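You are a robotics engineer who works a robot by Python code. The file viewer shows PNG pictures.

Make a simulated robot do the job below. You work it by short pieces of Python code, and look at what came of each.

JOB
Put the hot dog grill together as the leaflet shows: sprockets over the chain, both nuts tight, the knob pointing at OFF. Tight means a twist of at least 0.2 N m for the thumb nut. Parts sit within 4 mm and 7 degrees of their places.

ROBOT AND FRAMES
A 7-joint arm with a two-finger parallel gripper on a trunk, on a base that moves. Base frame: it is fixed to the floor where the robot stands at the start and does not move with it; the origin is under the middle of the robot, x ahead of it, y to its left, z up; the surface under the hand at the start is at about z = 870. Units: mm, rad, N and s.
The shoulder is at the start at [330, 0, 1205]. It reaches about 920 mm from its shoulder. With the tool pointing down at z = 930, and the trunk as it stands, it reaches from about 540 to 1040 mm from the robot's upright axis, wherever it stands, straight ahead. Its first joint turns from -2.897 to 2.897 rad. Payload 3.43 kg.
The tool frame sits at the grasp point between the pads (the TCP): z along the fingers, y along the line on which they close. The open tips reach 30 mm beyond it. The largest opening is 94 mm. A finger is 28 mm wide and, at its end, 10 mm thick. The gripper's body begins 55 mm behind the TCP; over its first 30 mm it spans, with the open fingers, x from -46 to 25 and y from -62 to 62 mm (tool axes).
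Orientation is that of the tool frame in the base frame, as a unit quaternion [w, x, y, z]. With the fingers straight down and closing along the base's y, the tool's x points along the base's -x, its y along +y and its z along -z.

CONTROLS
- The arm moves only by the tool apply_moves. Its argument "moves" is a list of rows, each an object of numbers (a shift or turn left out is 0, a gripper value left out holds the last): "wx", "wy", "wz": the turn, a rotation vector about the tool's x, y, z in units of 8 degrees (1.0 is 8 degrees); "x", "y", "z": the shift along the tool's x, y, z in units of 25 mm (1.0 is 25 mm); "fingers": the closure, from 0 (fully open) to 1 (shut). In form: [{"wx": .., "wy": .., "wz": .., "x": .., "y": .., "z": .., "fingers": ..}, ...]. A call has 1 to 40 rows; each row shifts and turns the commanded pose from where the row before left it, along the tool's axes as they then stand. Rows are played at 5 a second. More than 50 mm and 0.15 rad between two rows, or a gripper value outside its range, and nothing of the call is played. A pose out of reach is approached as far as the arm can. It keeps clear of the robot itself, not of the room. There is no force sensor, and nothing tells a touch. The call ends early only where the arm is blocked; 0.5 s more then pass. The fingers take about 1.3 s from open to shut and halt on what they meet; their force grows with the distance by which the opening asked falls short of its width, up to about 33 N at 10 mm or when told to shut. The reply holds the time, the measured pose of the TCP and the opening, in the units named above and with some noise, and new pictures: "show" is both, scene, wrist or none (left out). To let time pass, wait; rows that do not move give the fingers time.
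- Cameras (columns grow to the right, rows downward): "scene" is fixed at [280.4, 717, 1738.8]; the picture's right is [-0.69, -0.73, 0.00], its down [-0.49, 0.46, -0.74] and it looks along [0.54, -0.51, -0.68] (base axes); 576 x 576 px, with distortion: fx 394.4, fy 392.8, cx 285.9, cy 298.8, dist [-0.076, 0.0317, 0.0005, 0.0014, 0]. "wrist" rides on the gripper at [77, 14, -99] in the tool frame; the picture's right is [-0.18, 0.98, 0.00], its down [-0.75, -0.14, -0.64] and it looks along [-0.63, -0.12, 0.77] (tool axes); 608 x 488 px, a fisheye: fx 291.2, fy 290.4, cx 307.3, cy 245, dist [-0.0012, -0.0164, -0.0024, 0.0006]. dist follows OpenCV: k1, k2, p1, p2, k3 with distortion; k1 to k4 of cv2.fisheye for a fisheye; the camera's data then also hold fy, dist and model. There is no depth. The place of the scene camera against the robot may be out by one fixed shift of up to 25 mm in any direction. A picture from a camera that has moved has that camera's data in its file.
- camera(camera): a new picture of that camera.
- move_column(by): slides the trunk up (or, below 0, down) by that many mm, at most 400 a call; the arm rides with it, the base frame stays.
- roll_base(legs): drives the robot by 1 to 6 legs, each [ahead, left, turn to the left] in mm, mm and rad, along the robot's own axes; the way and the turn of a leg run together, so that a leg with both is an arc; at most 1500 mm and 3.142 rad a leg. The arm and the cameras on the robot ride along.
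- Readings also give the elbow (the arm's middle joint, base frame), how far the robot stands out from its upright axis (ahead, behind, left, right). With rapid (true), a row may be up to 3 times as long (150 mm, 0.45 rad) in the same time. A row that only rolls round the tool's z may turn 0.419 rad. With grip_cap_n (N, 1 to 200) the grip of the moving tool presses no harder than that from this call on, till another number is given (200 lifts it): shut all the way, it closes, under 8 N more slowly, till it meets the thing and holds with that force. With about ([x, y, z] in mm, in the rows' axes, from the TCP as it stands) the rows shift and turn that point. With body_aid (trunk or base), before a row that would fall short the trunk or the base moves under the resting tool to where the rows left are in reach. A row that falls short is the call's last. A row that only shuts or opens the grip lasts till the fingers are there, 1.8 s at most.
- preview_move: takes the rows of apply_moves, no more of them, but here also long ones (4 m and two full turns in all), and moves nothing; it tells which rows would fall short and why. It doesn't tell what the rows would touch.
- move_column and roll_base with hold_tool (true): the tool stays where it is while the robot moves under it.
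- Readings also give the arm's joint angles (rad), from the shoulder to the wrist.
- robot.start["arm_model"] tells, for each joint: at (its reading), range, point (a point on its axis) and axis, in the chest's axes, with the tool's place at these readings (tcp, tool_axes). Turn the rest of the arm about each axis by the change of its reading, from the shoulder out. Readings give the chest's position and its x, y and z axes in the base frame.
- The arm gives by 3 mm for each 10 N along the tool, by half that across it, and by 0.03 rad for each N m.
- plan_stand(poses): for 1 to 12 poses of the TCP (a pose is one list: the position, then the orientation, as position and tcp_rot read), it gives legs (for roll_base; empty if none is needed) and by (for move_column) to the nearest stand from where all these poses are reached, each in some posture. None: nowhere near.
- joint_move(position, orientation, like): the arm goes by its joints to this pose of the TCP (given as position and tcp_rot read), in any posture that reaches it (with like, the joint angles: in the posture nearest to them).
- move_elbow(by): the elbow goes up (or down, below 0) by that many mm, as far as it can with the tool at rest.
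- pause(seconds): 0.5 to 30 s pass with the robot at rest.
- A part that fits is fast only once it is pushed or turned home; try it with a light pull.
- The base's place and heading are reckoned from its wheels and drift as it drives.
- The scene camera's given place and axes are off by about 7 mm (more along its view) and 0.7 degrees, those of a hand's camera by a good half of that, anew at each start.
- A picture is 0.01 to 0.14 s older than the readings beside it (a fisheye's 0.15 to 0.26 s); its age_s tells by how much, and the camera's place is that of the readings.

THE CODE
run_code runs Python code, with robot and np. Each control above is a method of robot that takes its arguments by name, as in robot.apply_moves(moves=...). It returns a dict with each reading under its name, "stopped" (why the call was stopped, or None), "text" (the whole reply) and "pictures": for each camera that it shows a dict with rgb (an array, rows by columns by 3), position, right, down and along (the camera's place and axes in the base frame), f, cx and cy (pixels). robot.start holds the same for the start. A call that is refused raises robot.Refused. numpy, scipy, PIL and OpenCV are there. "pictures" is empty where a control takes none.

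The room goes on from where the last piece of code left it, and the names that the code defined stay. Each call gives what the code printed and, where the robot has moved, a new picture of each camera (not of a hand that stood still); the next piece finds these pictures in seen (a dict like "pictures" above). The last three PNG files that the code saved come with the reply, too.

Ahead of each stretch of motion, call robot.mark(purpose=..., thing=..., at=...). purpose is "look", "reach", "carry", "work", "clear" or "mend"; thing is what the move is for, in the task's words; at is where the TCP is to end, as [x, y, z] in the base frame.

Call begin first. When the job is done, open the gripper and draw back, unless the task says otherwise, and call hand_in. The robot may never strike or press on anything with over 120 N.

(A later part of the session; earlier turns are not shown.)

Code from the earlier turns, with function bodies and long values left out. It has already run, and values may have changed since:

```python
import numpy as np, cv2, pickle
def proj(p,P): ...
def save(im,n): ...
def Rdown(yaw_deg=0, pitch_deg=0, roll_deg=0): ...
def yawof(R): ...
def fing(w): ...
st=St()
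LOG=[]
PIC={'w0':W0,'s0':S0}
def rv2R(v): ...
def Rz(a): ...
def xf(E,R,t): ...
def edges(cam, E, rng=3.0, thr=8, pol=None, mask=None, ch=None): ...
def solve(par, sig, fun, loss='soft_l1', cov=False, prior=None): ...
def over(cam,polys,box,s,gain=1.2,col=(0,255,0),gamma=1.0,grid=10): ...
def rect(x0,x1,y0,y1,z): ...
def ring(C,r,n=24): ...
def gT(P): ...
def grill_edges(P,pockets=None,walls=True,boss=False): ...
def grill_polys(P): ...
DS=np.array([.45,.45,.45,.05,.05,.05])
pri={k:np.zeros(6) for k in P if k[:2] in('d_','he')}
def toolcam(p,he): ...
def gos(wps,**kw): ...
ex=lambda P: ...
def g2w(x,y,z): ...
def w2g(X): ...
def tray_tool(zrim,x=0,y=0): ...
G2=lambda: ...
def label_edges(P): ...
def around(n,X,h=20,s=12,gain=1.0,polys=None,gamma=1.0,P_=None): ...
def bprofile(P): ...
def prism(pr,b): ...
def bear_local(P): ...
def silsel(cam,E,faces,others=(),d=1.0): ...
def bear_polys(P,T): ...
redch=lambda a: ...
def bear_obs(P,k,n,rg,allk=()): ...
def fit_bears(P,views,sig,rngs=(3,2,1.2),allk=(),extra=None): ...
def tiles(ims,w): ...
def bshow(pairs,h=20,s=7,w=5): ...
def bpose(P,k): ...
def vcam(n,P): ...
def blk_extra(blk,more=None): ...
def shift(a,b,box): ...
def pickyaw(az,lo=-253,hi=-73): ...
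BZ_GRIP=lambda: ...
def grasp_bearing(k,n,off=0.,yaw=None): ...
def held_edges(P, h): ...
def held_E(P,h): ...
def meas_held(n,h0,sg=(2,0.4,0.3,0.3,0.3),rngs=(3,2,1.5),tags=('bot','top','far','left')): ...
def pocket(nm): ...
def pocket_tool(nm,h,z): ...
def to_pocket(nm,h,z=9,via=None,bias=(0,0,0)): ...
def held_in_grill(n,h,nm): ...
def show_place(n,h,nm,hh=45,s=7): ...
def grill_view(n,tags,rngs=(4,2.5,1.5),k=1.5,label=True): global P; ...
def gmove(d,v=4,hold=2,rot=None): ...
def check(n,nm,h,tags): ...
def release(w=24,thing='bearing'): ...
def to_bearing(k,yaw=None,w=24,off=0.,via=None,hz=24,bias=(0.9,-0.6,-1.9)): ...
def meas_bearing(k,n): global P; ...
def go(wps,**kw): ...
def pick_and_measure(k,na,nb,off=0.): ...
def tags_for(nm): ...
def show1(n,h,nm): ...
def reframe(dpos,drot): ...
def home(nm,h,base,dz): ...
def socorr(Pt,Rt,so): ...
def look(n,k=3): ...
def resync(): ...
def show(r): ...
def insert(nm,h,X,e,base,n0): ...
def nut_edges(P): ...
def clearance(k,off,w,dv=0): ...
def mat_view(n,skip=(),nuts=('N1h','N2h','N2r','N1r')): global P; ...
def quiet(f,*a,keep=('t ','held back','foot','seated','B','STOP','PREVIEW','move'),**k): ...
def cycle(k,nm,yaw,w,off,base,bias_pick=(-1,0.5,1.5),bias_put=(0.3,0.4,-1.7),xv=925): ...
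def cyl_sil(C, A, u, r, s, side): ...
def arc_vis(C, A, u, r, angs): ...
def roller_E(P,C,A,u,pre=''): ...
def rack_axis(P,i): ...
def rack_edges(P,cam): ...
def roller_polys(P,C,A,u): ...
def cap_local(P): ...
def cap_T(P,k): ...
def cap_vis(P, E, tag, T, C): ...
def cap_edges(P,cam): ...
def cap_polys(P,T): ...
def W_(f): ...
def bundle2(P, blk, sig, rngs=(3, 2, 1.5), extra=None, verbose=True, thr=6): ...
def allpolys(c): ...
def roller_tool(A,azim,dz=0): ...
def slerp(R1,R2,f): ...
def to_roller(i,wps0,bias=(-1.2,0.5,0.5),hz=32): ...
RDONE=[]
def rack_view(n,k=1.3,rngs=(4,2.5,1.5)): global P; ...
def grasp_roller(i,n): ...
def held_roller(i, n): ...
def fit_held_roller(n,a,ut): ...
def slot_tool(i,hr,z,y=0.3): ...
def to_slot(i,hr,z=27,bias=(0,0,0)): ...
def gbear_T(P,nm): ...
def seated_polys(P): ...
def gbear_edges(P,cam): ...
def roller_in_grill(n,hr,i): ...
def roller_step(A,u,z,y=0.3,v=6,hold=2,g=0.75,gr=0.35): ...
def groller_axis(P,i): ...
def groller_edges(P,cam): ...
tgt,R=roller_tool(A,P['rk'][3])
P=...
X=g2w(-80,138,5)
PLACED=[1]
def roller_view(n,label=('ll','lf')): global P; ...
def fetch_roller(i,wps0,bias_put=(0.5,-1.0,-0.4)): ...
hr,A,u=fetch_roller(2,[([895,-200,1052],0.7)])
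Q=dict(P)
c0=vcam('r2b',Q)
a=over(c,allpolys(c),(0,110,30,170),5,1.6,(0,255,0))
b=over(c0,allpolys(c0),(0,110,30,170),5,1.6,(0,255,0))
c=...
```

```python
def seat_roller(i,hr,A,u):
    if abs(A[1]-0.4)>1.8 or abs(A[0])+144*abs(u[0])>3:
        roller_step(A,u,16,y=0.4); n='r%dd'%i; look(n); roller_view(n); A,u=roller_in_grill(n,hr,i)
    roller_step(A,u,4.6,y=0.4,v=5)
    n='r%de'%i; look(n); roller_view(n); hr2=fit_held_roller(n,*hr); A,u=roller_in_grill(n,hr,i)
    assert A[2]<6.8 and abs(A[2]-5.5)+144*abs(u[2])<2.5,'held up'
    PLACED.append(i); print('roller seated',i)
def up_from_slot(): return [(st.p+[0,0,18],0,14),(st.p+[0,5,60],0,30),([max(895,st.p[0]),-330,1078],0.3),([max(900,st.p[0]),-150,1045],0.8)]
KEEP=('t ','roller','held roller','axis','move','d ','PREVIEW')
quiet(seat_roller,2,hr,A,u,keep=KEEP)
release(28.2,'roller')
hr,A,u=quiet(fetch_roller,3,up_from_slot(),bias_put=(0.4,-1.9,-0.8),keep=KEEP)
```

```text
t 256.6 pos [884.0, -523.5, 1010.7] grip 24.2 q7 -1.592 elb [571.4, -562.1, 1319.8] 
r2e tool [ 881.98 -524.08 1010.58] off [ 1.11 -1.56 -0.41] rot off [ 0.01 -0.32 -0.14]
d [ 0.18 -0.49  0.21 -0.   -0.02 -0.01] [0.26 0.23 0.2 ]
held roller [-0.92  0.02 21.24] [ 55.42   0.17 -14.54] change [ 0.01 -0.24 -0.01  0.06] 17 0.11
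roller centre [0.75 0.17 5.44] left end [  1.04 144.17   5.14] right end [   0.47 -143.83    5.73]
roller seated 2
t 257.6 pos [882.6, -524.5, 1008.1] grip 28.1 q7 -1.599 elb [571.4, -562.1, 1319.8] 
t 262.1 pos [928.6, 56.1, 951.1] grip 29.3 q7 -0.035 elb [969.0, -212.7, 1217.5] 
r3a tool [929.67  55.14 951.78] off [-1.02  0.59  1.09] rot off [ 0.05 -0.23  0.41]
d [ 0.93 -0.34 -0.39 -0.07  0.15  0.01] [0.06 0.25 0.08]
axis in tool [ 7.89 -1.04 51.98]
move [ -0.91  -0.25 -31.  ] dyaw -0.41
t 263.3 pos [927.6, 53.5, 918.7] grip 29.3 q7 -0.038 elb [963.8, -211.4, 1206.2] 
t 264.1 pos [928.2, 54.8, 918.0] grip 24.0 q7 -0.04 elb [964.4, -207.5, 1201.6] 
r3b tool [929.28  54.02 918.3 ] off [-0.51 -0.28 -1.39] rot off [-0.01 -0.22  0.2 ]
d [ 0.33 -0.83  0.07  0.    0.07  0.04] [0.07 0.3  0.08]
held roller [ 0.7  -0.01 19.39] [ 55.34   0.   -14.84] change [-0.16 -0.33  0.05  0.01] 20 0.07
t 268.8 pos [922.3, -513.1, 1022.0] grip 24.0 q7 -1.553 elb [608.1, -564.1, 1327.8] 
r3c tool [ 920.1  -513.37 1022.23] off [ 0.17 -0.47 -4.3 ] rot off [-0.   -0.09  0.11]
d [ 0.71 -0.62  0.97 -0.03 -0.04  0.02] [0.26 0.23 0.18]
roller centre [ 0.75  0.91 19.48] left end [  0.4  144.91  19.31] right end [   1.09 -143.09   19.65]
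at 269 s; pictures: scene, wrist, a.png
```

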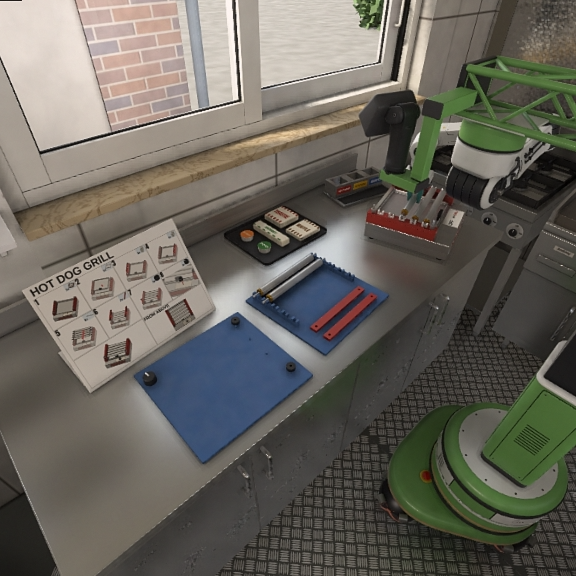

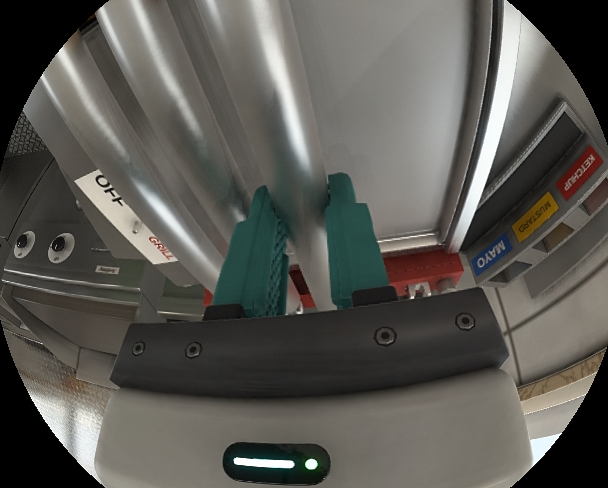

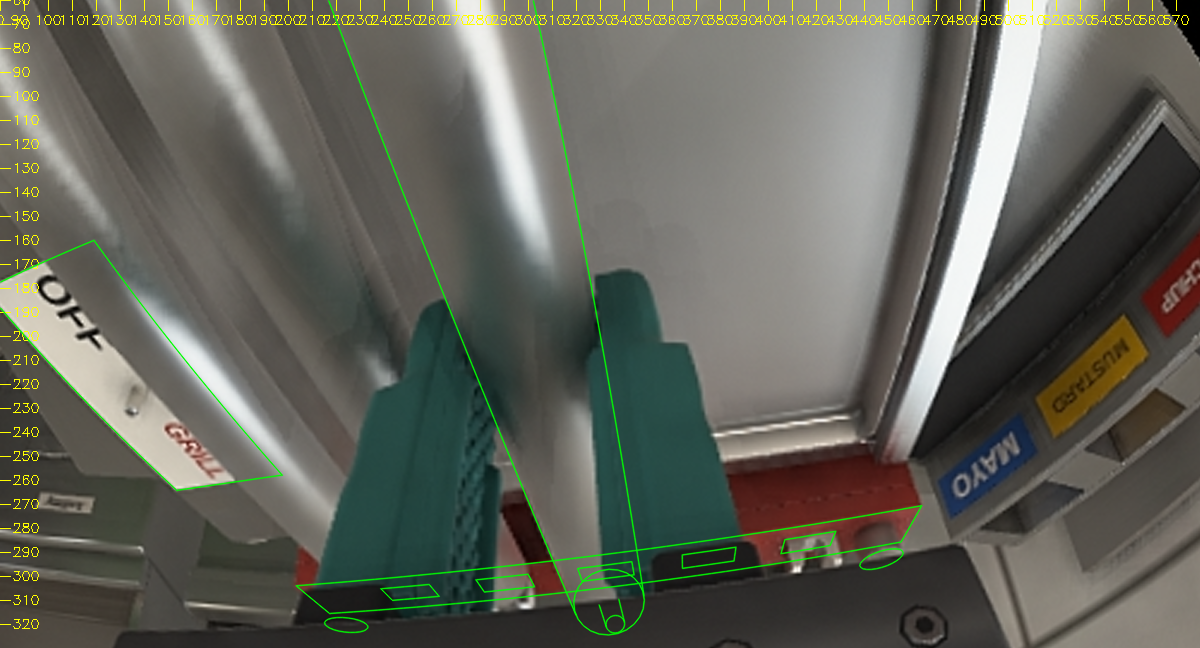

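```python
def roller_view(n,label=('ll','lf','lr')):
    global P
    pri['d_'+n]=np.array([0.5,-0.5,0.1,0,0,0]); P['d_'+n]=pri['d_'+n].copy()
    blk=[(W_(grill_edges),n,['wRi','wRo','eRb','eRf','bRb'],0.7,None),(W_(label_edges),n,list(label),0.7,None)]
    P,sd=bundle2(P,blk,{'d_'+n:DS},(2,1.5)); print('d',P['d_'+n],sd['d_'+n][:3])
def rack_view(n,k=1.1,rngs=(4,2.5,1.5)):
    global P
    pri['d_'+n]=np.array([0.4,-0.4,0,0,0,0]); P['d_'+n]=pri['d_'+n].copy()
    P,sd=bundle2(P,[(rack_edges,n,(lambda t:int(t[0]) not in RDONE and t[1:] in('body','end')),0.6,None),(cap_edges,n,(lambda t:t[2:]!='x'),0.6,None)],{'d_'+n:DS*k},rngs); print('d',P['d_'+n],sd['d_'+n][:3])
quiet(seat_roller,3,hr,A,u,keep=KEEP)
release(28.2,'roller')
hr,A,u=quiet(fetch_roller,4,up_from_slot(),bias_put=(0.7,-1.4,-2.6),keep=KEEP)
```

```text
t 270.0 pos [920.9, -513.6, 1010.0] grip 24.0 q7 -1.548 elb [611.0, -563.4, 1321.6] 
r3e tool [ 919.62 -513.64 1010.04] off [ 0.11 -0.21 -1.6 ] rot off [-0.05 -0.12  0.16]
<lambda> r3e 7 med 0.31 {}
<lambda> r3e 25 med 0.06 {}
d [ 0.68 -0.74  0.77 -0.02 -0.01  0.01] [0.3  0.29 0.21]
held roller [ 0.65  0.01 19.2 ] [ 55.33   0.06 -14.91] change [ 0.02 -0.19  0.05 -0.07] 17 0.08
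roller centre [0.13 0.68 7.09] left end [ -0.16 144.68   6.88] right end [   0.42 -143.32    7.3 ]

Traceback (most recent call last):
  File "code82", line 11, in <module>
    quiet(seat_roller,3,hr,A,u,keep=KEEP)
    ~~~~~^^^^^^^^^^^^^^^^^^^^^^^^^^^^^^^^
  File "code66", line 6, in quiet
    with contextlib.redirect_stdout(s): r=f(*a,**k)
                                          ~^^^^^^^^
  File "code81", line 7, in seat_roller
    assert A[2]<6.8 and abs(A[2]-5.5)+144*abs(u[2])<2.5,'held up'
           ^^^^^^^^^^^^^^^^^^^^^^^^^^^^^^^^^^^^^^^^^^^^
AssertionError: held up
at 270 s; pictures: scene, wrist
```

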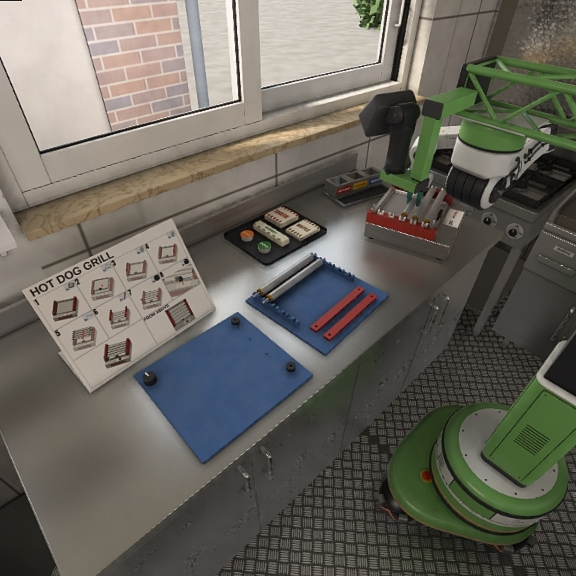

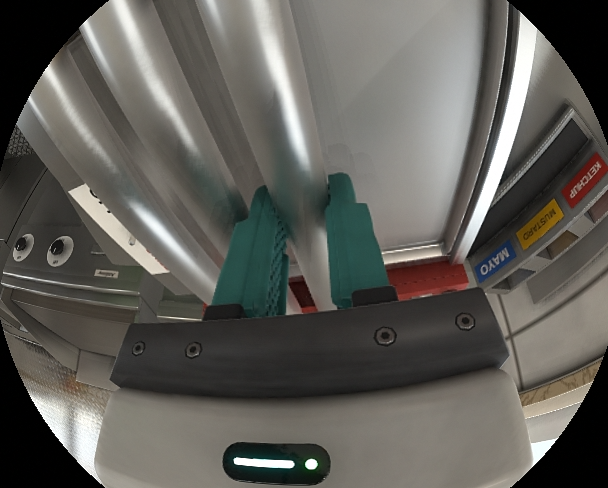

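```python
PLACED.append(3)
release(28.2,'roller')
hr,A,u=quiet(fetch_roller,4,up_from_slot(),bias_put=(0.7,-1.2,-2.0),keep=KEEP)
P['gr'][:]=[0,0.3,5.5,0,0]
Q,sd=bundle2(P,[(groller_edges,'r4c',['1body','2body','3body'],0.6,None)],{'gr':np.tile([0.7,.1,2,.3,.6],(5,1))},(2.5,1.5)); print(Q['gr'][:3],sd['gr'][:3])
c=vcam('r4c',P); save(over(c,[l for i in(1,2,3) for l in roller_polys(P,c['position'],*groller_axis(P,i))],(0,330,0,330),3.2,1.3,(0,255,0)),'b.png')
```

```text
t 270.8 pos [921.2, -513.7, 1009.7] grip 28.3 q7 -1.548 elb [610.8, -561.1, 1318.5] 
t 275.3 pos [968.9, 59.1, 950.5] grip 28.9 q7 -0.15 elb [969.7, -210.2, 1228.9] 
r4a tool [968.77  57.75 950.54] off [-1.8  -0.15 -0.15] rot off [0.19 0.23 0.27]
d [ 0.72 -0.72 -0.16 -0.05  0.06  0.01] [0.06 0.28 0.13]
axis in tool [ 8.45  0.37 50.77]
move [  0.07   0.88 -30.  ] dyaw -0.28
t 276.5 pos [968.6, 59.4, 920.1] grip 28.9 q7 -0.161 elb [970.6, -207.5, 1212.5] 
t 277.3 pos [968.8, 59.5, 919.7] grip 24.2 q7 -0.155 elb [970.6, -207.5, 1212.5] 
r4b tool [969.84  58.58 919.9 ] off [-0.81 -0.2  -0.8 ] rot off [ 0.14  0.19 -0.08]
d [ 0.23 -0.81  0.24 -0.02  0.04  0.05] [0.08 0.31 0.14]
held roller [-0.08 -0.02 21.23] [ 55.39   0.03 -14.67] change [ 0.37 -0.49  0.26  0.03] 21 0.08
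t 282.0 pos [960.7, -500.8, 1026.6] grip 24.2 q7 -1.538 elb [644.1, -561.4, 1319.8] 
r4c tool [ 958.62 -501.68 1027.15] off [ 1.12 -0.93 -2.18] rot off [ 0.1  -0.08 -0.13]
d [ 0.75 -0.63  0.62 -0.01 -0.02  0.  ] [0.24 0.28 0.19]
roller centre [ 1.05 -0.37 22.44] left end [  1.38 143.63  22.6 ] right end [   0.73 -144.37   22.29]
groller_edges r4c 83 med 0.08 {}
[[ 0.3   0.3   5.34 -0.05 -0.01]
 [ 1.11  0.3   5.69 -0.02  0.03]
 [ 0.77  0.3   5.27  0.01  0.06]] [[0.51 0.1  0.42 0.26 0.23]
 [0.4  0.1  0.46 0.24 0.28]
 [0.29 0.1  0.61 0.18 0.39]]
at 282 s; pictures: scene, wrist, a.png, b.png
```

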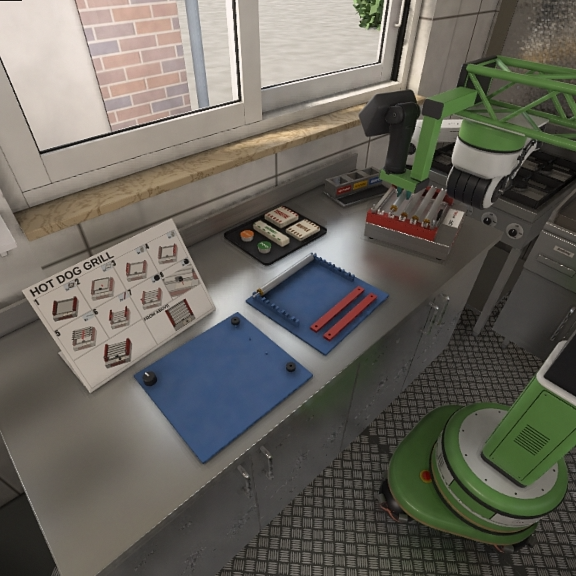

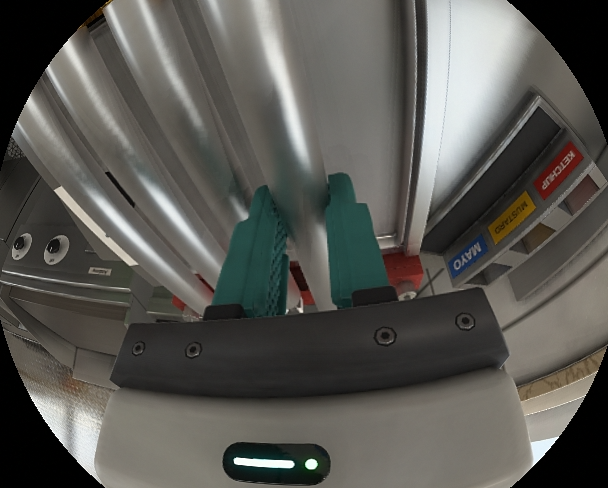

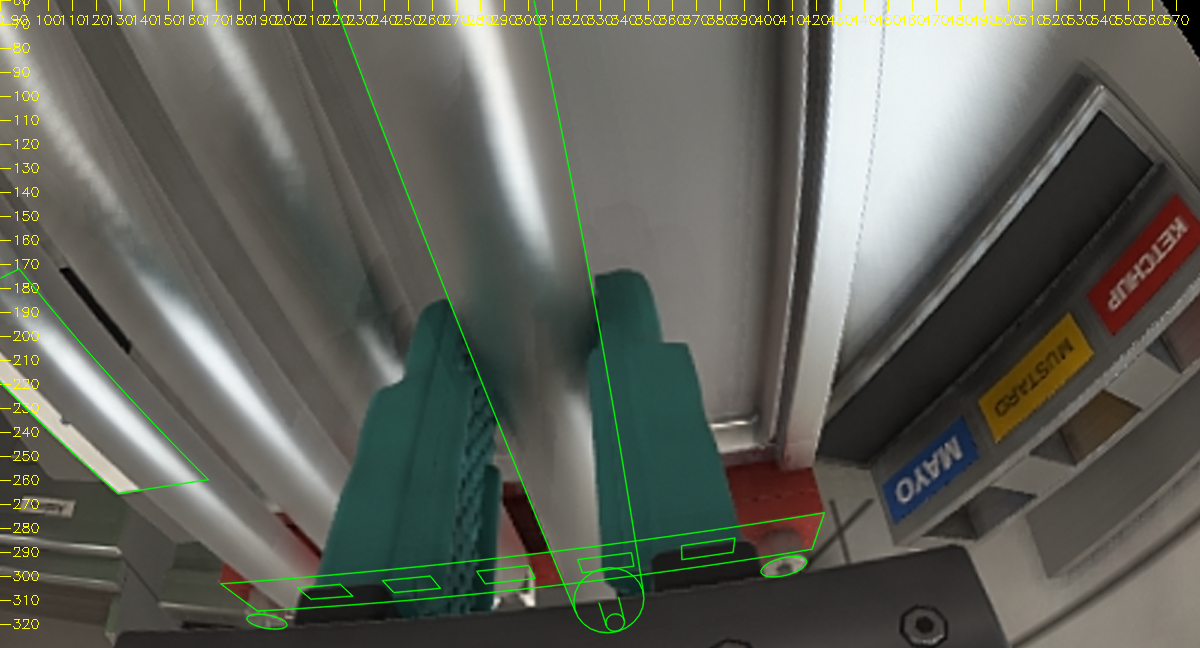

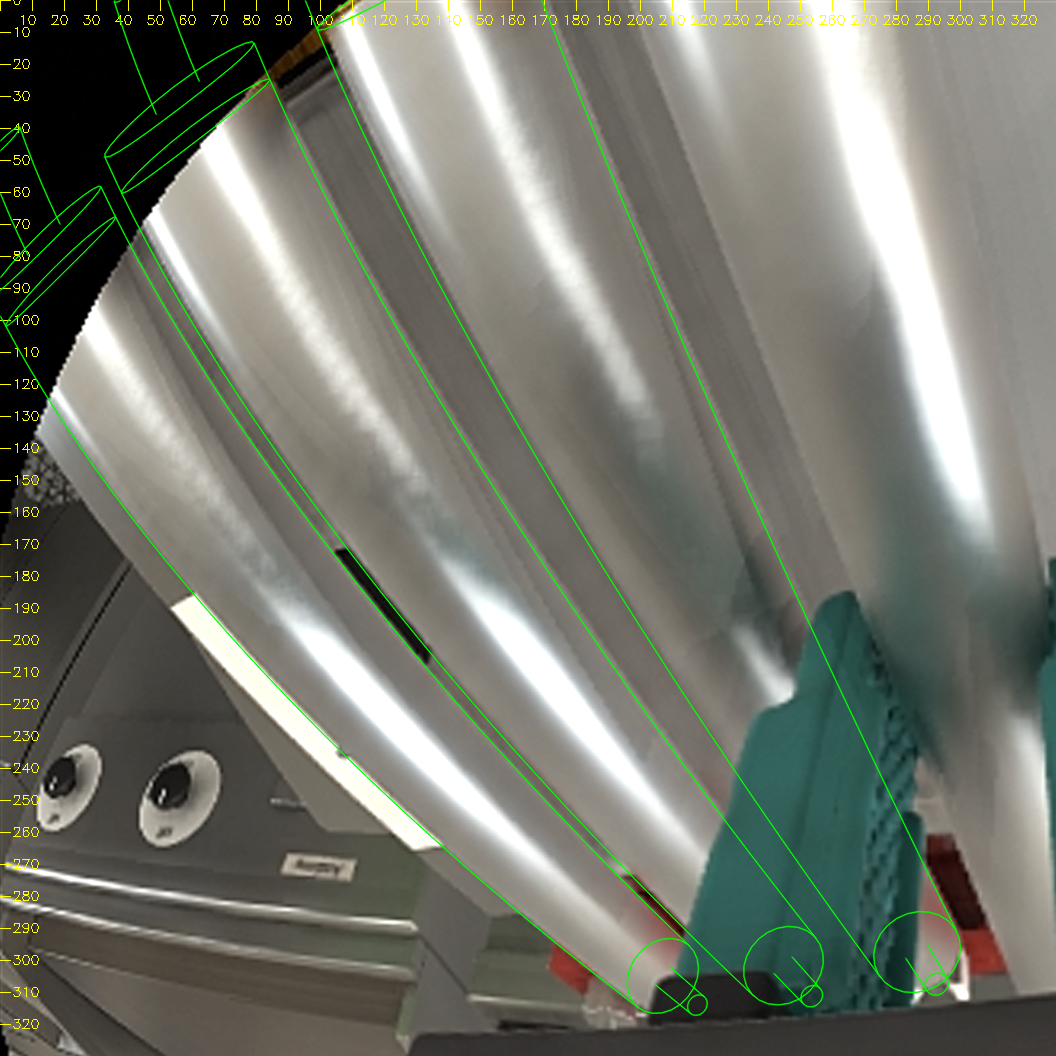

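```python
def seat_roller(i,hr,A,u):
    if abs(A[1]-0.4)>1.8 or abs(A[0])+144*abs(u[0])>3:
        roller_step(A,u,16,y=0.4); n='r%dd'%i; look(n); roller_view(n); A,u=roller_in_grill(n,hr,i)
    roller_step(A,u,5.0,y=0.4,v=5)
    n='r%de'%i; look(n); roller_view(n); hr2=fit_held_roller(n,*hr); A,u=roller_in_grill(n,hr,i)
    assert A[2]<7.5 and abs(A[2]-5.5)+144*abs(u[2])<3,'held up'
    PLACED.append(i); print('roller seated',i)
quiet(seat_roller,4,hr,A,u,keep=KEEP)
release(28.2,'roller')
hr,A,u=quiet(fetch_roller,5,up_from_slot(),bias_put=(1.3,-1.4,-1.8),keep=KEEP)
```

```text
t 283.3 pos [958.2, -499.2, 1009.9] grip 24.2 q7 -1.536 elb [643.8, -557.3, 1306.9] 
r4e tool [ 957.41 -500.88 1010.29] off [ 0.84 -0.46 -1.59] rot off [ 0.1  -0.13  0.18]
d [ 0.75 -0.48 -0.    0.   -0.02  0.  ] [0.34 0.41 0.26]
held roller [-0.11 -0.03 21.12] [ 55.39   0.06 -14.67] change [-0.01 -0.12  0.03 -0.  ] 17 0.04
roller centre [0.22 0.88 4.97] left end [ -0.35 144.88   5.03] right end [   0.79 -143.12    4.9 ]
roller seated 4
t 284.1 pos [956.7, -501.1, 1009.1] grip 28.1 q7 -1.536 elb [643.4, -562.2, 1301.2] 
t 288.6 pos [1008.2, 61.9, 948.9] grip 29.4 q7 -0.265 elb [971.4, -206.6, 1225.2] 
r5a tool [1008.77   61.71  948.81] off [-1.68  0.55 -1.88] rot off [ 0.14 -0.16  0.21]
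d [ 0.73 -0.81  0.54 -0.03  0.05  0.06] [0.07 0.31 0.19]
axis in tool [ 7.66 -0.15 49.92]
move [ -0.04   0.26 -28.96] dyaw -0.27
t 289.9 pos [1009.1, 62.3, 921.6] grip 29.4 q7 -0.274 elb [970.7, -199.7, 1213.0] 
t 290.9 pos [1009.4, 62.3, 921.2] grip 23.9 q7 -0.269 elb [970.7, -199.7, 1213.0] 
r5b tool [1009.64   61.77  921.76] off [-0.76  0.35  0.03] rot off [ 0.14 -0.24 -0.03]
d [ 0.24 -0.62  0.37  0.    0.02  0.02] [0.36 0.39 0.25]
held roller [ 0.24 -0.09 22.93] [ 55.32   0.01 -14.92] change [ 0.41 -0.78  0.2  -0.21] 21 0.09
t 295.4 pos [998.0, -488.3, 1028.0] grip 23.9 q7 -1.529 elb [685.3, -556.3, 1307.1] 
r5c tool [ 996.22 -489.05 1028.23] off [ 1.12 -0.47 -2.59] rot off [ 0.28  0.08 -0.07]
d [ 1.36 -0.47 -0.46  0.   -0.06  0.02] [0.36 0.41 0.28]
roller centre [ 1.28  0.49 20.72] left end [  1.4  144.49  21.42] right end [   1.16 -143.51   20.03]
at 295 s; pictures: scene, wrist, a.png
```

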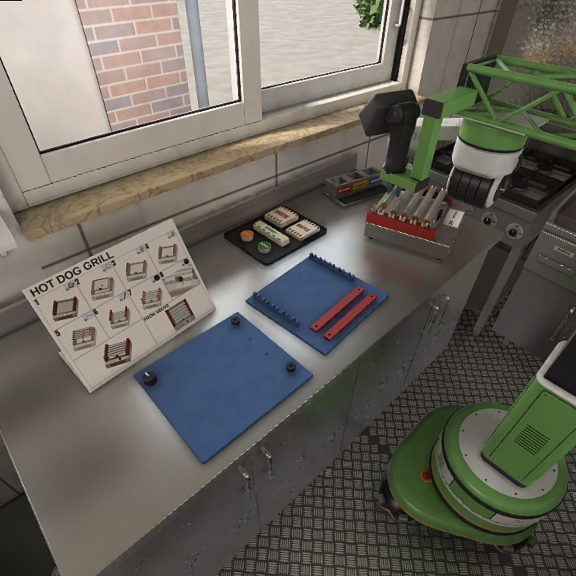

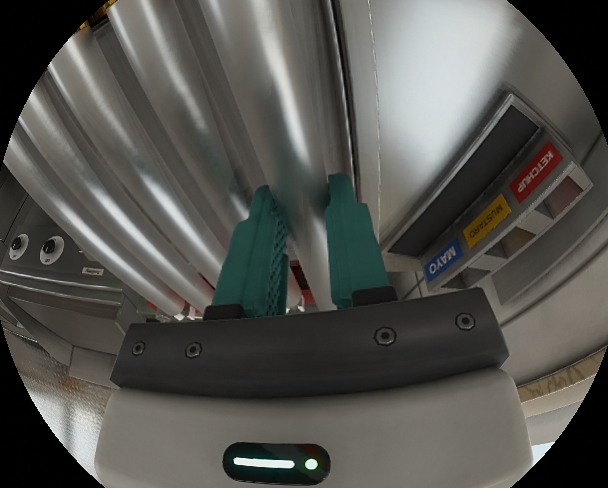

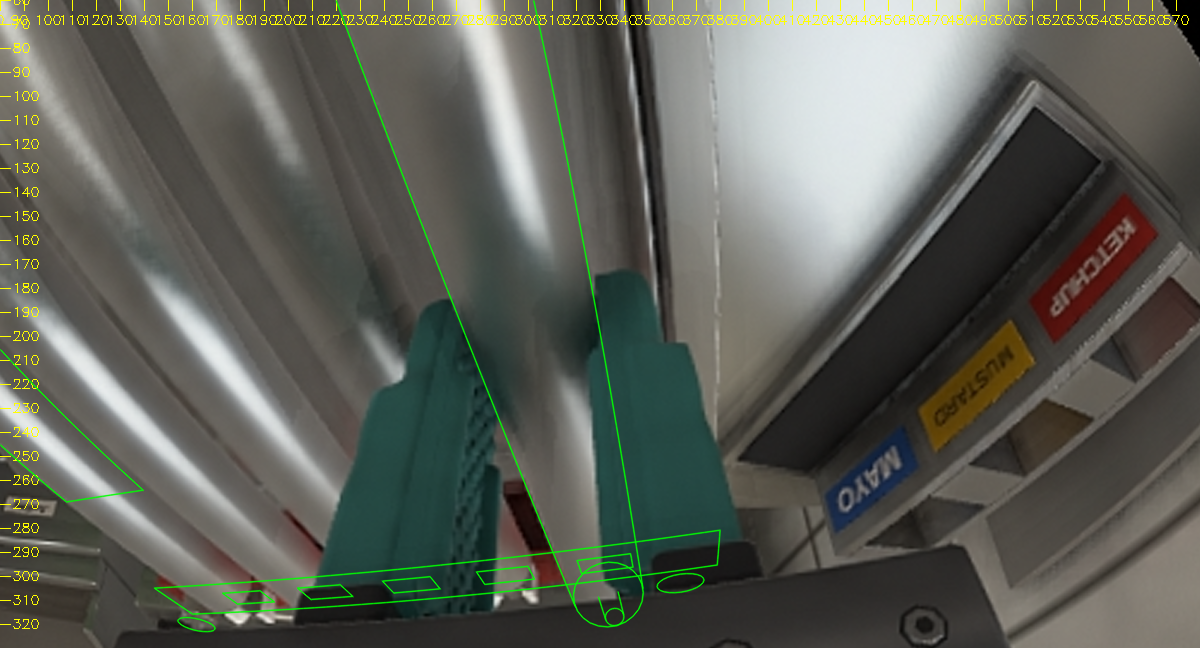

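```python
def roller_view(n,label=()):
    P['d_'+n]=np.array([0.7,-0.55,0.3,0,0,0])
roller_view('r5c'); A,u=roller_in_grill('r5c',hr,5)
quiet(seat_roller,5,hr,A,u,keep=KEEP)
def stud_polys(P,sx,sy,h,r=3.): 
    return [xf(ring([sx*P['sx'],sy*P['hy'],z],rr),*gT(P)) for z,rr in((P['bh'],P['br']),(P['bh'],r),(h,r))]
T_=[('b2c',1,1,28),('b10c',1,1,28),('r1g',1,1,28),('r1g',-1,1,33),('b4d',-1,1,33),('r1f',-1,-1,33)]
save(tiles([around(n,g2w(sx*108,sy*144,22),24,9,1.1,stud_polys(P,sx,sy,h)) for n,sx,sy,h in T_],3),'a.png')
```

```text
roller centre [ 0.6   0.62 21.48] left end [  0.77 144.62  22.21] right end [   0.43 -143.38   20.75]
t 296.8 pos [997.0, -488.5, 1013.9] grip 23.9 q7 -1.522 elb [682.6, -552.7, 1299.2] 
r5e tool [ 995.36 -489.4  1012.89] off [ 0.64 -0.53 -1.45] rot off [ 0.34  0.14 -0.14]
held roller [ 0.18 -0.04 22.69] [ 55.35  -0.   -14.83] change [ 0.05 -0.25 -0.01  0.09] 19 0.06
roller centre [-0.35  0.53  6.14] left end [ -0.05 144.53   6.81] right end [  -0.64 -143.47    5.47]
roller seated 5
at 297 s; pictures: scene, wrist, a.png
```

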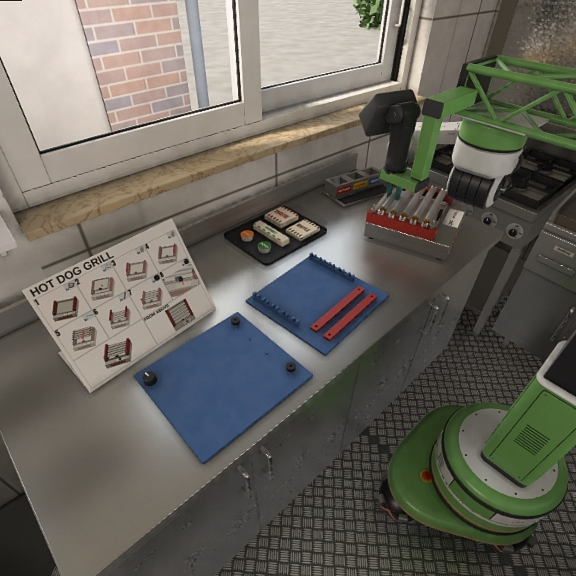

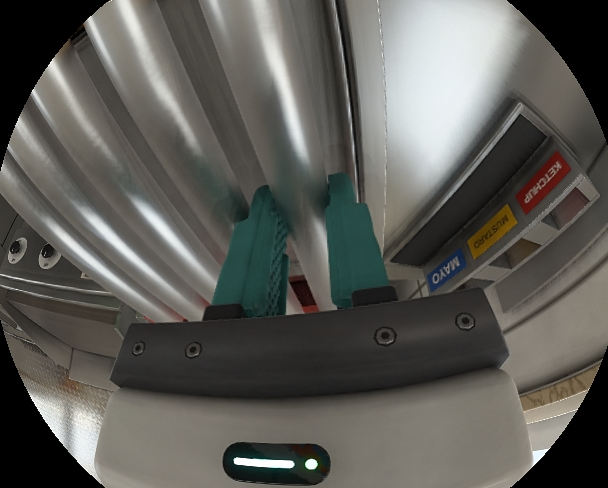

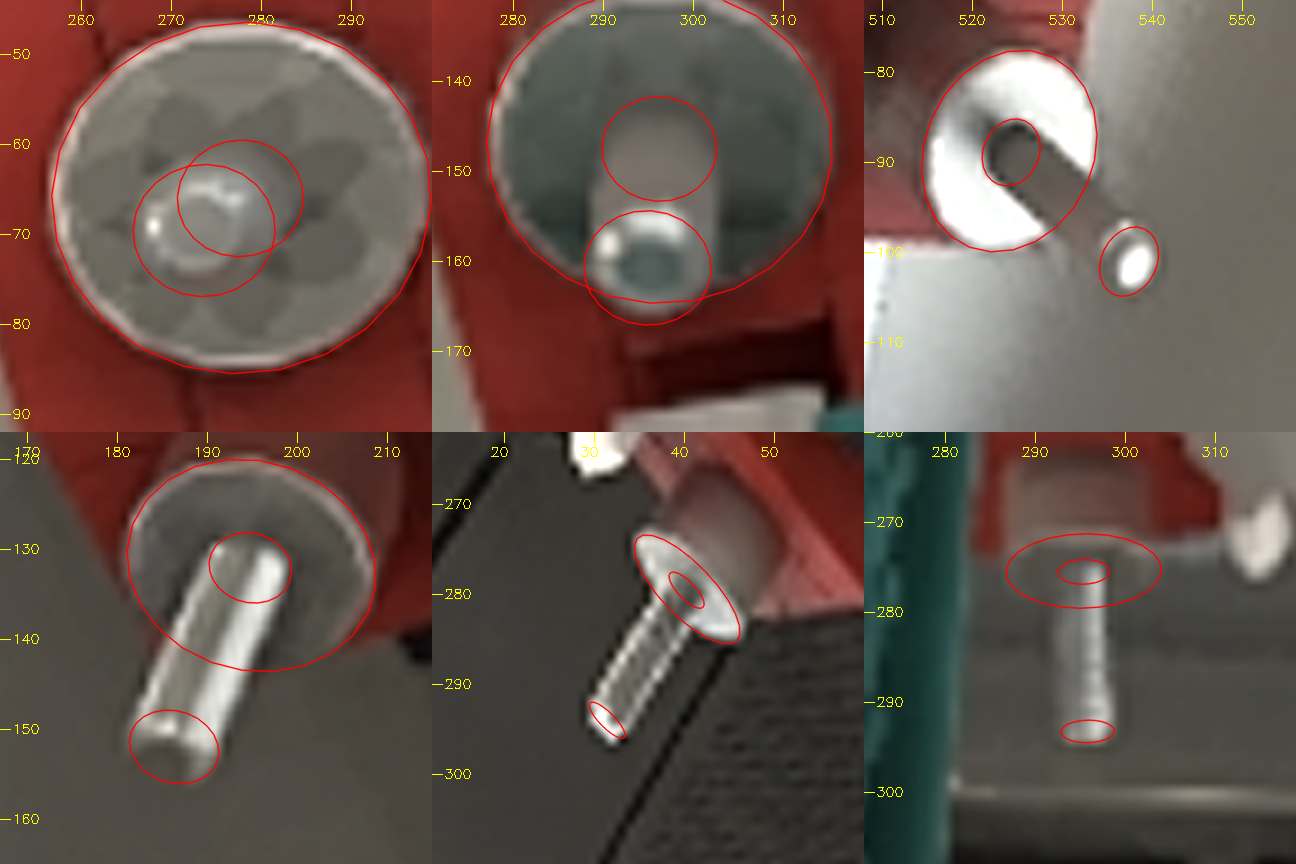

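```python
release(28.2,'roller')
CAPOFF=60.; CAPZ=lambda:P['cz']-6.6+30
def cap_pick_tool(k):
    R,t=cap_T(P,k); X=t-CAPOFF*R[:,0]; return np.array([X[0],X[1],CAPZ()]),Rdown(P[k][2]-180)
tgt,R=cap_pick_tool('C2'); robot.mark(purpose='reach',thing='cap strip',at=tgt.round().tolist())
gos([(st.p+[0,0,18],st.R,None,14),(st.p+[0,4,58],st.R,None,30),(g2w(15,95,100),Rdown(-76,-3),fing(32))],hold=2)
look('k0')
P['gr'][:]=[0,0.3,5.4,0,0]
P,sd=bundle2(P,[(W_(grill_edges),'k0',['wLo','eLb','eLf','bLb','bLf','wRo'],0.6,None),(W_(label_edges),'k0',['ll','lf','lr'],0.7,None)],{'d_k0':DS},(2.5,1.5)); print(P['d_k0'])
P,sd=bundle2(P,[(groller_edges,'k0',(lambda t:t[1:] in('body','spr','axL','end')),0.6,None)],{'gr':np.tile([1,1,2,.4,.8],(5,1))},(2.5,1.5)); print(P['gr'],sd['gr'][0])
c=vcam('k0',P); save(over(c,[l for i in range(1,6) for l in roller_polys(P,c['position'],*groller_axis(P,i))[2:]],(90,520,0,200),3.5,1.1,(0,255,0)),'a.png')
```

```text
t 297.6 pos [997.2, -488.7, 1013.5] grip 27.9 q7 -1.531 elb [682.6, -552.7, 1299.2] 
t 299.5 pos [909.3, -424.9, 1081.4] grip 32.1 q7 -1.433 elb [612.5, -559.5, 1328.4] 
k0 tool [ 908.26 -424.51 1081.94] off [ 0.14 -0.48 -2.88] rot off [0.09 0.23 0.15]
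<lambda> k0 55 med 0.15 {}
<lambda> k0 24 med 0.20 {}
[ 0.79 -1.03  0.6  -0.04 -0.01  0.06]
groller_edges k0 156 med 0.19 {'1axL': 0.6, '3axL': 0.6, '5axL': 0.7}
[[-0.08  1.36  4.86 -0.31  0.51]
 [ 0.21  0.08  5.02 -0.1   0.46]
 [-0.71  0.46  5.83  0.06  0.25]
 [-0.49  0.38  5.98 -0.18  0.02]
 [-0.33  0.65  4.79  0.06 -0.32]] [0.68 0.47 1.06 0.3  0.47]
at 300 s; pictures: scene, wrist, a.png
```

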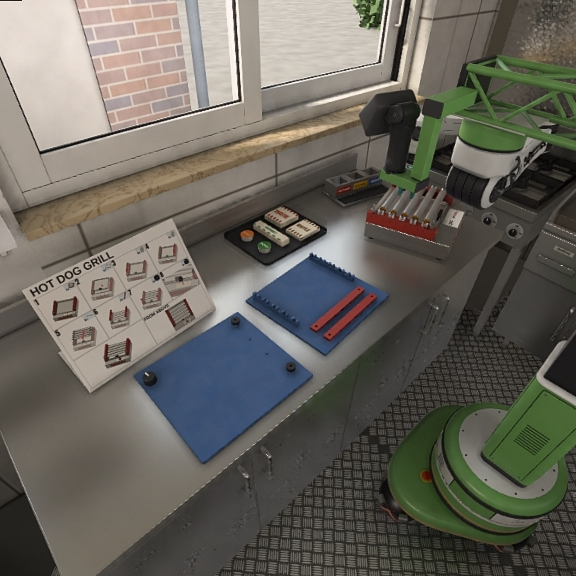

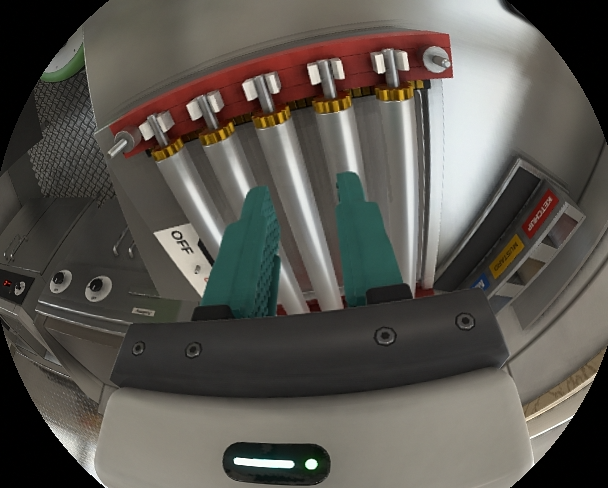

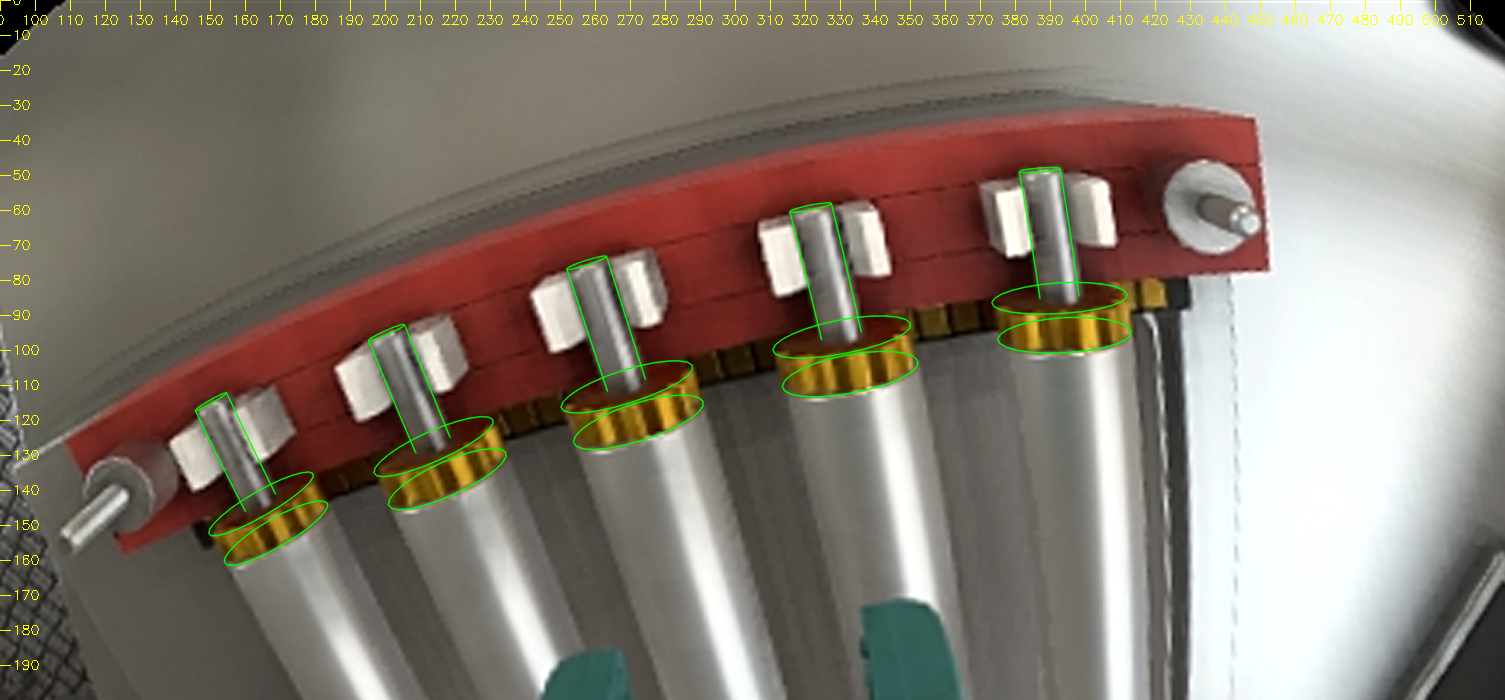

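```python
reframe([0.3,-0.5,-1.5],[0.1,0,0.05])
CDONE=[]
def to_cap(k,via,bias=(-1.3,0.3,1.2)):
    tgt,R=cap_pick_tool(k); robot.mark(purpose='reach',thing='cap strip',at=tgt.round().tolist()); tgt=tgt-np.array(bias); w=fing(32)
    return gos([(X,slerp(st.R,R,f),w)+tuple(sp) for X,f,*sp in via]+[(tgt+[14,-14,55],R,w),(tgt+[0,0,32],R,w,22),(tgt+[0,0,22],R,w,12)],hold=2)
def cap_view(n,rngs=(4,2.5,1.5)):
    global P
    pri['d_'+n]=np.array([0.4,-0.4,0,0,0,0]); P['d_'+n]=pri['d_'+n].copy()
    P,sd=bundle2(P,[(cap_edges,n,(lambda t:t[2:]!='x' and t[:2] not in CDONE),0.5,None)],{'d_'+n:DS*1.3},rngs); print('d',P['d_'+n],sd['d_'+n][:3])
to_cap('C2',[([900,-200,1035],0.6)])
look('c2a'); cap_view('c2a'); c=vcam('c2a',P); save(over(c,cap_polys(P,cap_T(P,'C1'))+cap_polys(P,cap_T(P,'C2')),(100,440,0,330),3.2,1.2,(0,255,0)),'a.png')
print(cap_pick_tool('C2')[0]-c['tool'][0])
```

```text
t 302.9 pos [803.0, -21.8, 933.6] grip 32.1 q7 0.161 elb [914.6, -332.9, 1147.8] 
c2a tool [802.52 -21.86 933.96] off [-0.05  0.46  0.38] rot off [-0.13 -0.03  0.11]
cap_edges c2a 83 med 0.19 {}
d [ 0.36 -1.15 -0.83 -0.01 -0.01  0.03] [0.08 0.26 0.21]
[ -1.61   0.99 -20.35]
at 303 s; pictures: scene, wrist, a.png
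```

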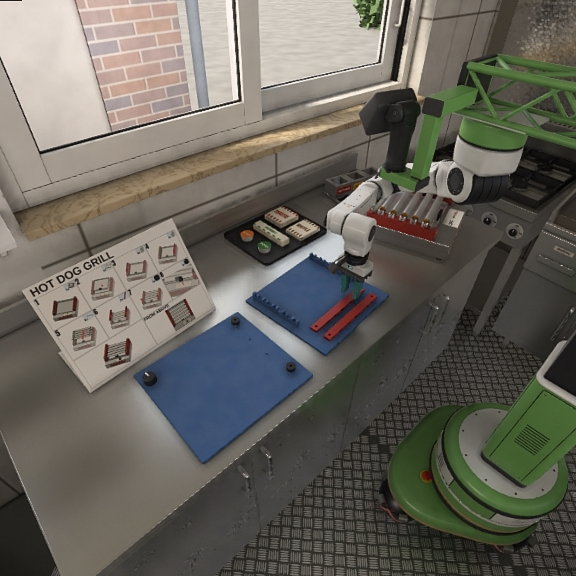

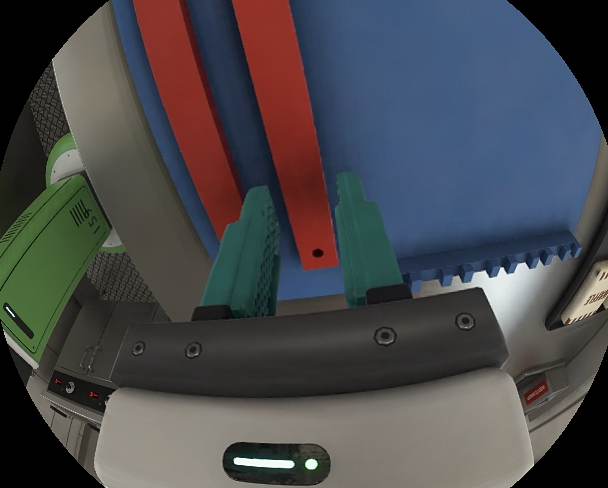

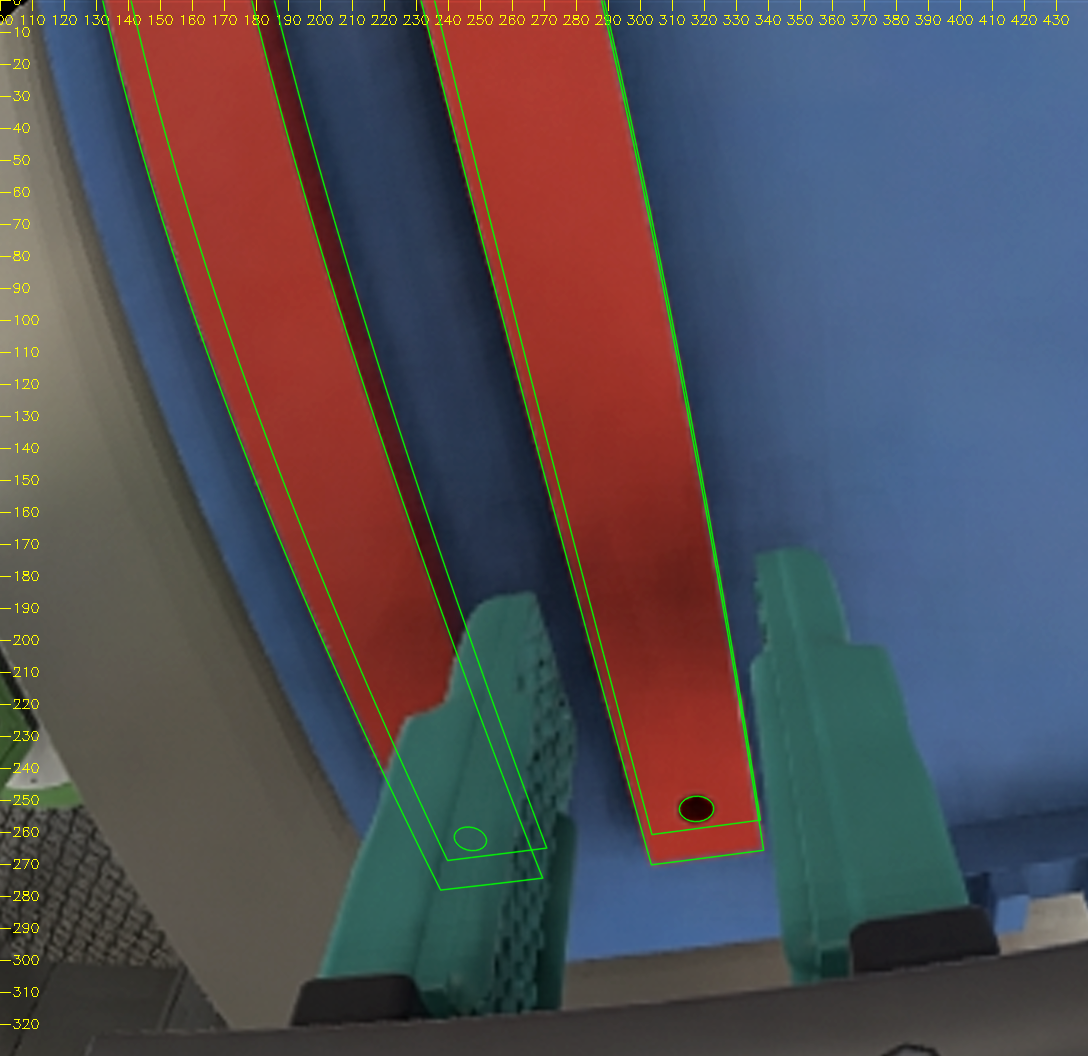

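```python
def grasp_cap(k,n):
    Pt,Rt=vcam(n,P)['tool']; tgt,R=cap_pick_tool(k); d=tgt-Pt; d[2]=tgt[2]-0.5*(Pt[2]+PIC[n]['tp'][0][2]); dy=yawof(R)-yawof(Rt); print('move',d,'dyaw',round(dy,2))
    Rn=Rz(dy*0.5)@st.R; p0=st.p.copy()
    gos([(p0+[d[0],d[1],d[2]*0.4],Rn,None),(p0+d,Rn,None,6)],v=9,ease=False)
    return go([(st.p,st.R,1.0)])
def hcap_T(c):
    # c: x of the far hole, y, z of the top (at the TCP), yaw, pitch, roll -> cap frame in the tool frame
    R=rv2R([c[5],c[4],c[3]])@np.diag([1.,-1,-1]); return R,np.array([0,c[1],c[2]])+R[:,0]*(c[0]+P['chx'])
def fit_held_cap(n,c0,sg=(2,0.3,0.35,0.3,0.3,0.2),rngs=(3,2,1.5),cb=None):
    cam=toolcam(PIC[n],P['he']); Q=dict(P); Q['cb']=cb or P['cb']; E0,tag=cap_local(Q); tag=np.array(tag); X={'c':np.array(c0,float)}
    for rg in rngs:
        m,nn,ok=edges(cam,xf(E0,*hcap_T(X['c'])),rg,6,mask=PIC[n]['mask']); ok&=np.isin(tag,['holem','sidep','sidem','endm'])
        fun=lambda X:((proj(cam,xf(E0[ok,:3],*hcap_T(X['c'])))-m[ok])*nn[ok]).sum(1)/0.5
        X,s_=solve(X,{'c':np.array(sg,float)},fun,'cauchy',True,{'c':np.array(c0,float)})
    r=fun(X)*0.5; print('held cap',X['c'],s_['c'],{str(t):(int((tag[ok]==t).sum()),round(float(np.median(r[tag[ok]==t])),2)) for t in np.unique(tag[ok])}); return X['c']
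r=grasp_cap('C2','c2a'); CDONE.append('C2'); z1=r['position'][2]
look('c2b'); cap_view('c2b')
Pt,Rt=vcam('c2b',P)['tool']; Rc,tc=cap_T(P,'C2'); print('z by readings',PIC['c2b']['tp'][0][2]-P['cz'],LOG[-2][2]['position'][2]-P['cz'],'by other cap',Pt[2]-P['cz'],'hole by model',Rt.T@(tc-108*Rc[:,0]-Pt),'tilt',Rt.T@Rc[:,0]*57.3)
zc=PIC['c2b']['tp'][0][2]-P['cz']
hc=fit_held_cap('c2b',[-48,0,zc,0,0,0],(2,0.3,3,0.3,0.3,0.2)); hc=fit_held_cap('c2b',[-48,0,zc,0,0,0],(2,0.3,0.02,0.3,0.3,0.2))
cam=toolcam(PIC['c2b'],P['he']); save(over(cam,cap_polys(P,hcap_T(hc)),(200,400,120,320),5,1.3,(0,255,0)),'a.png')
```

```text
move [ -1.61   0.99 -20.76] dyaw -0.14
t 304.0 pos [800.7, -20.9, 912.7] grip 32.1 q7 0.147 elb [907.6, -332.1, 1136.5] 
t 304.8 pos [800.2, -22.9, 912.3] grip 23.4 q7 0.147 elb [905.1, -334.6, 1136.6] 
c2b tool [800.57 -22.65 912.48] off [-0.39 -1.33 -0.34] rot off [-0.13 -0.04  0.18]
cap_edges c2b 32 med 0.09 {}
d [ 0.29 -0.41 -0.11  0.01 -0.    0.03] [0.19 0.58 0.35]
z by readings 23.095412262095465 23.311312461333728 by other cap 22.98311077301878 hole by model [-46.94   0.37  23.08] tilt [57.3   0.14 -0.12]
held cap [-46.88   0.16  22.03   0.3    0.16  -0.01] [0.65 0.09 0.47 0.07 0.24 0.2 ] {'endm': (4, -0.28), 'holem': (12, -0.33), 'sidem': (7, -0.08), 'sidep': (13, 0.04)}
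held cap [-48.21  -0.02  23.09   0.34   0.31   0.03] [0.29 0.06 0.02 0.07 0.24 0.2 ] {'endm': (4, -0.14), 'holem': (12, -0.36), 'sidem': (7, -0.54), 'sidep': (13, 0.19)}
at 305 s; pictures: scene, wrist, a.png
```

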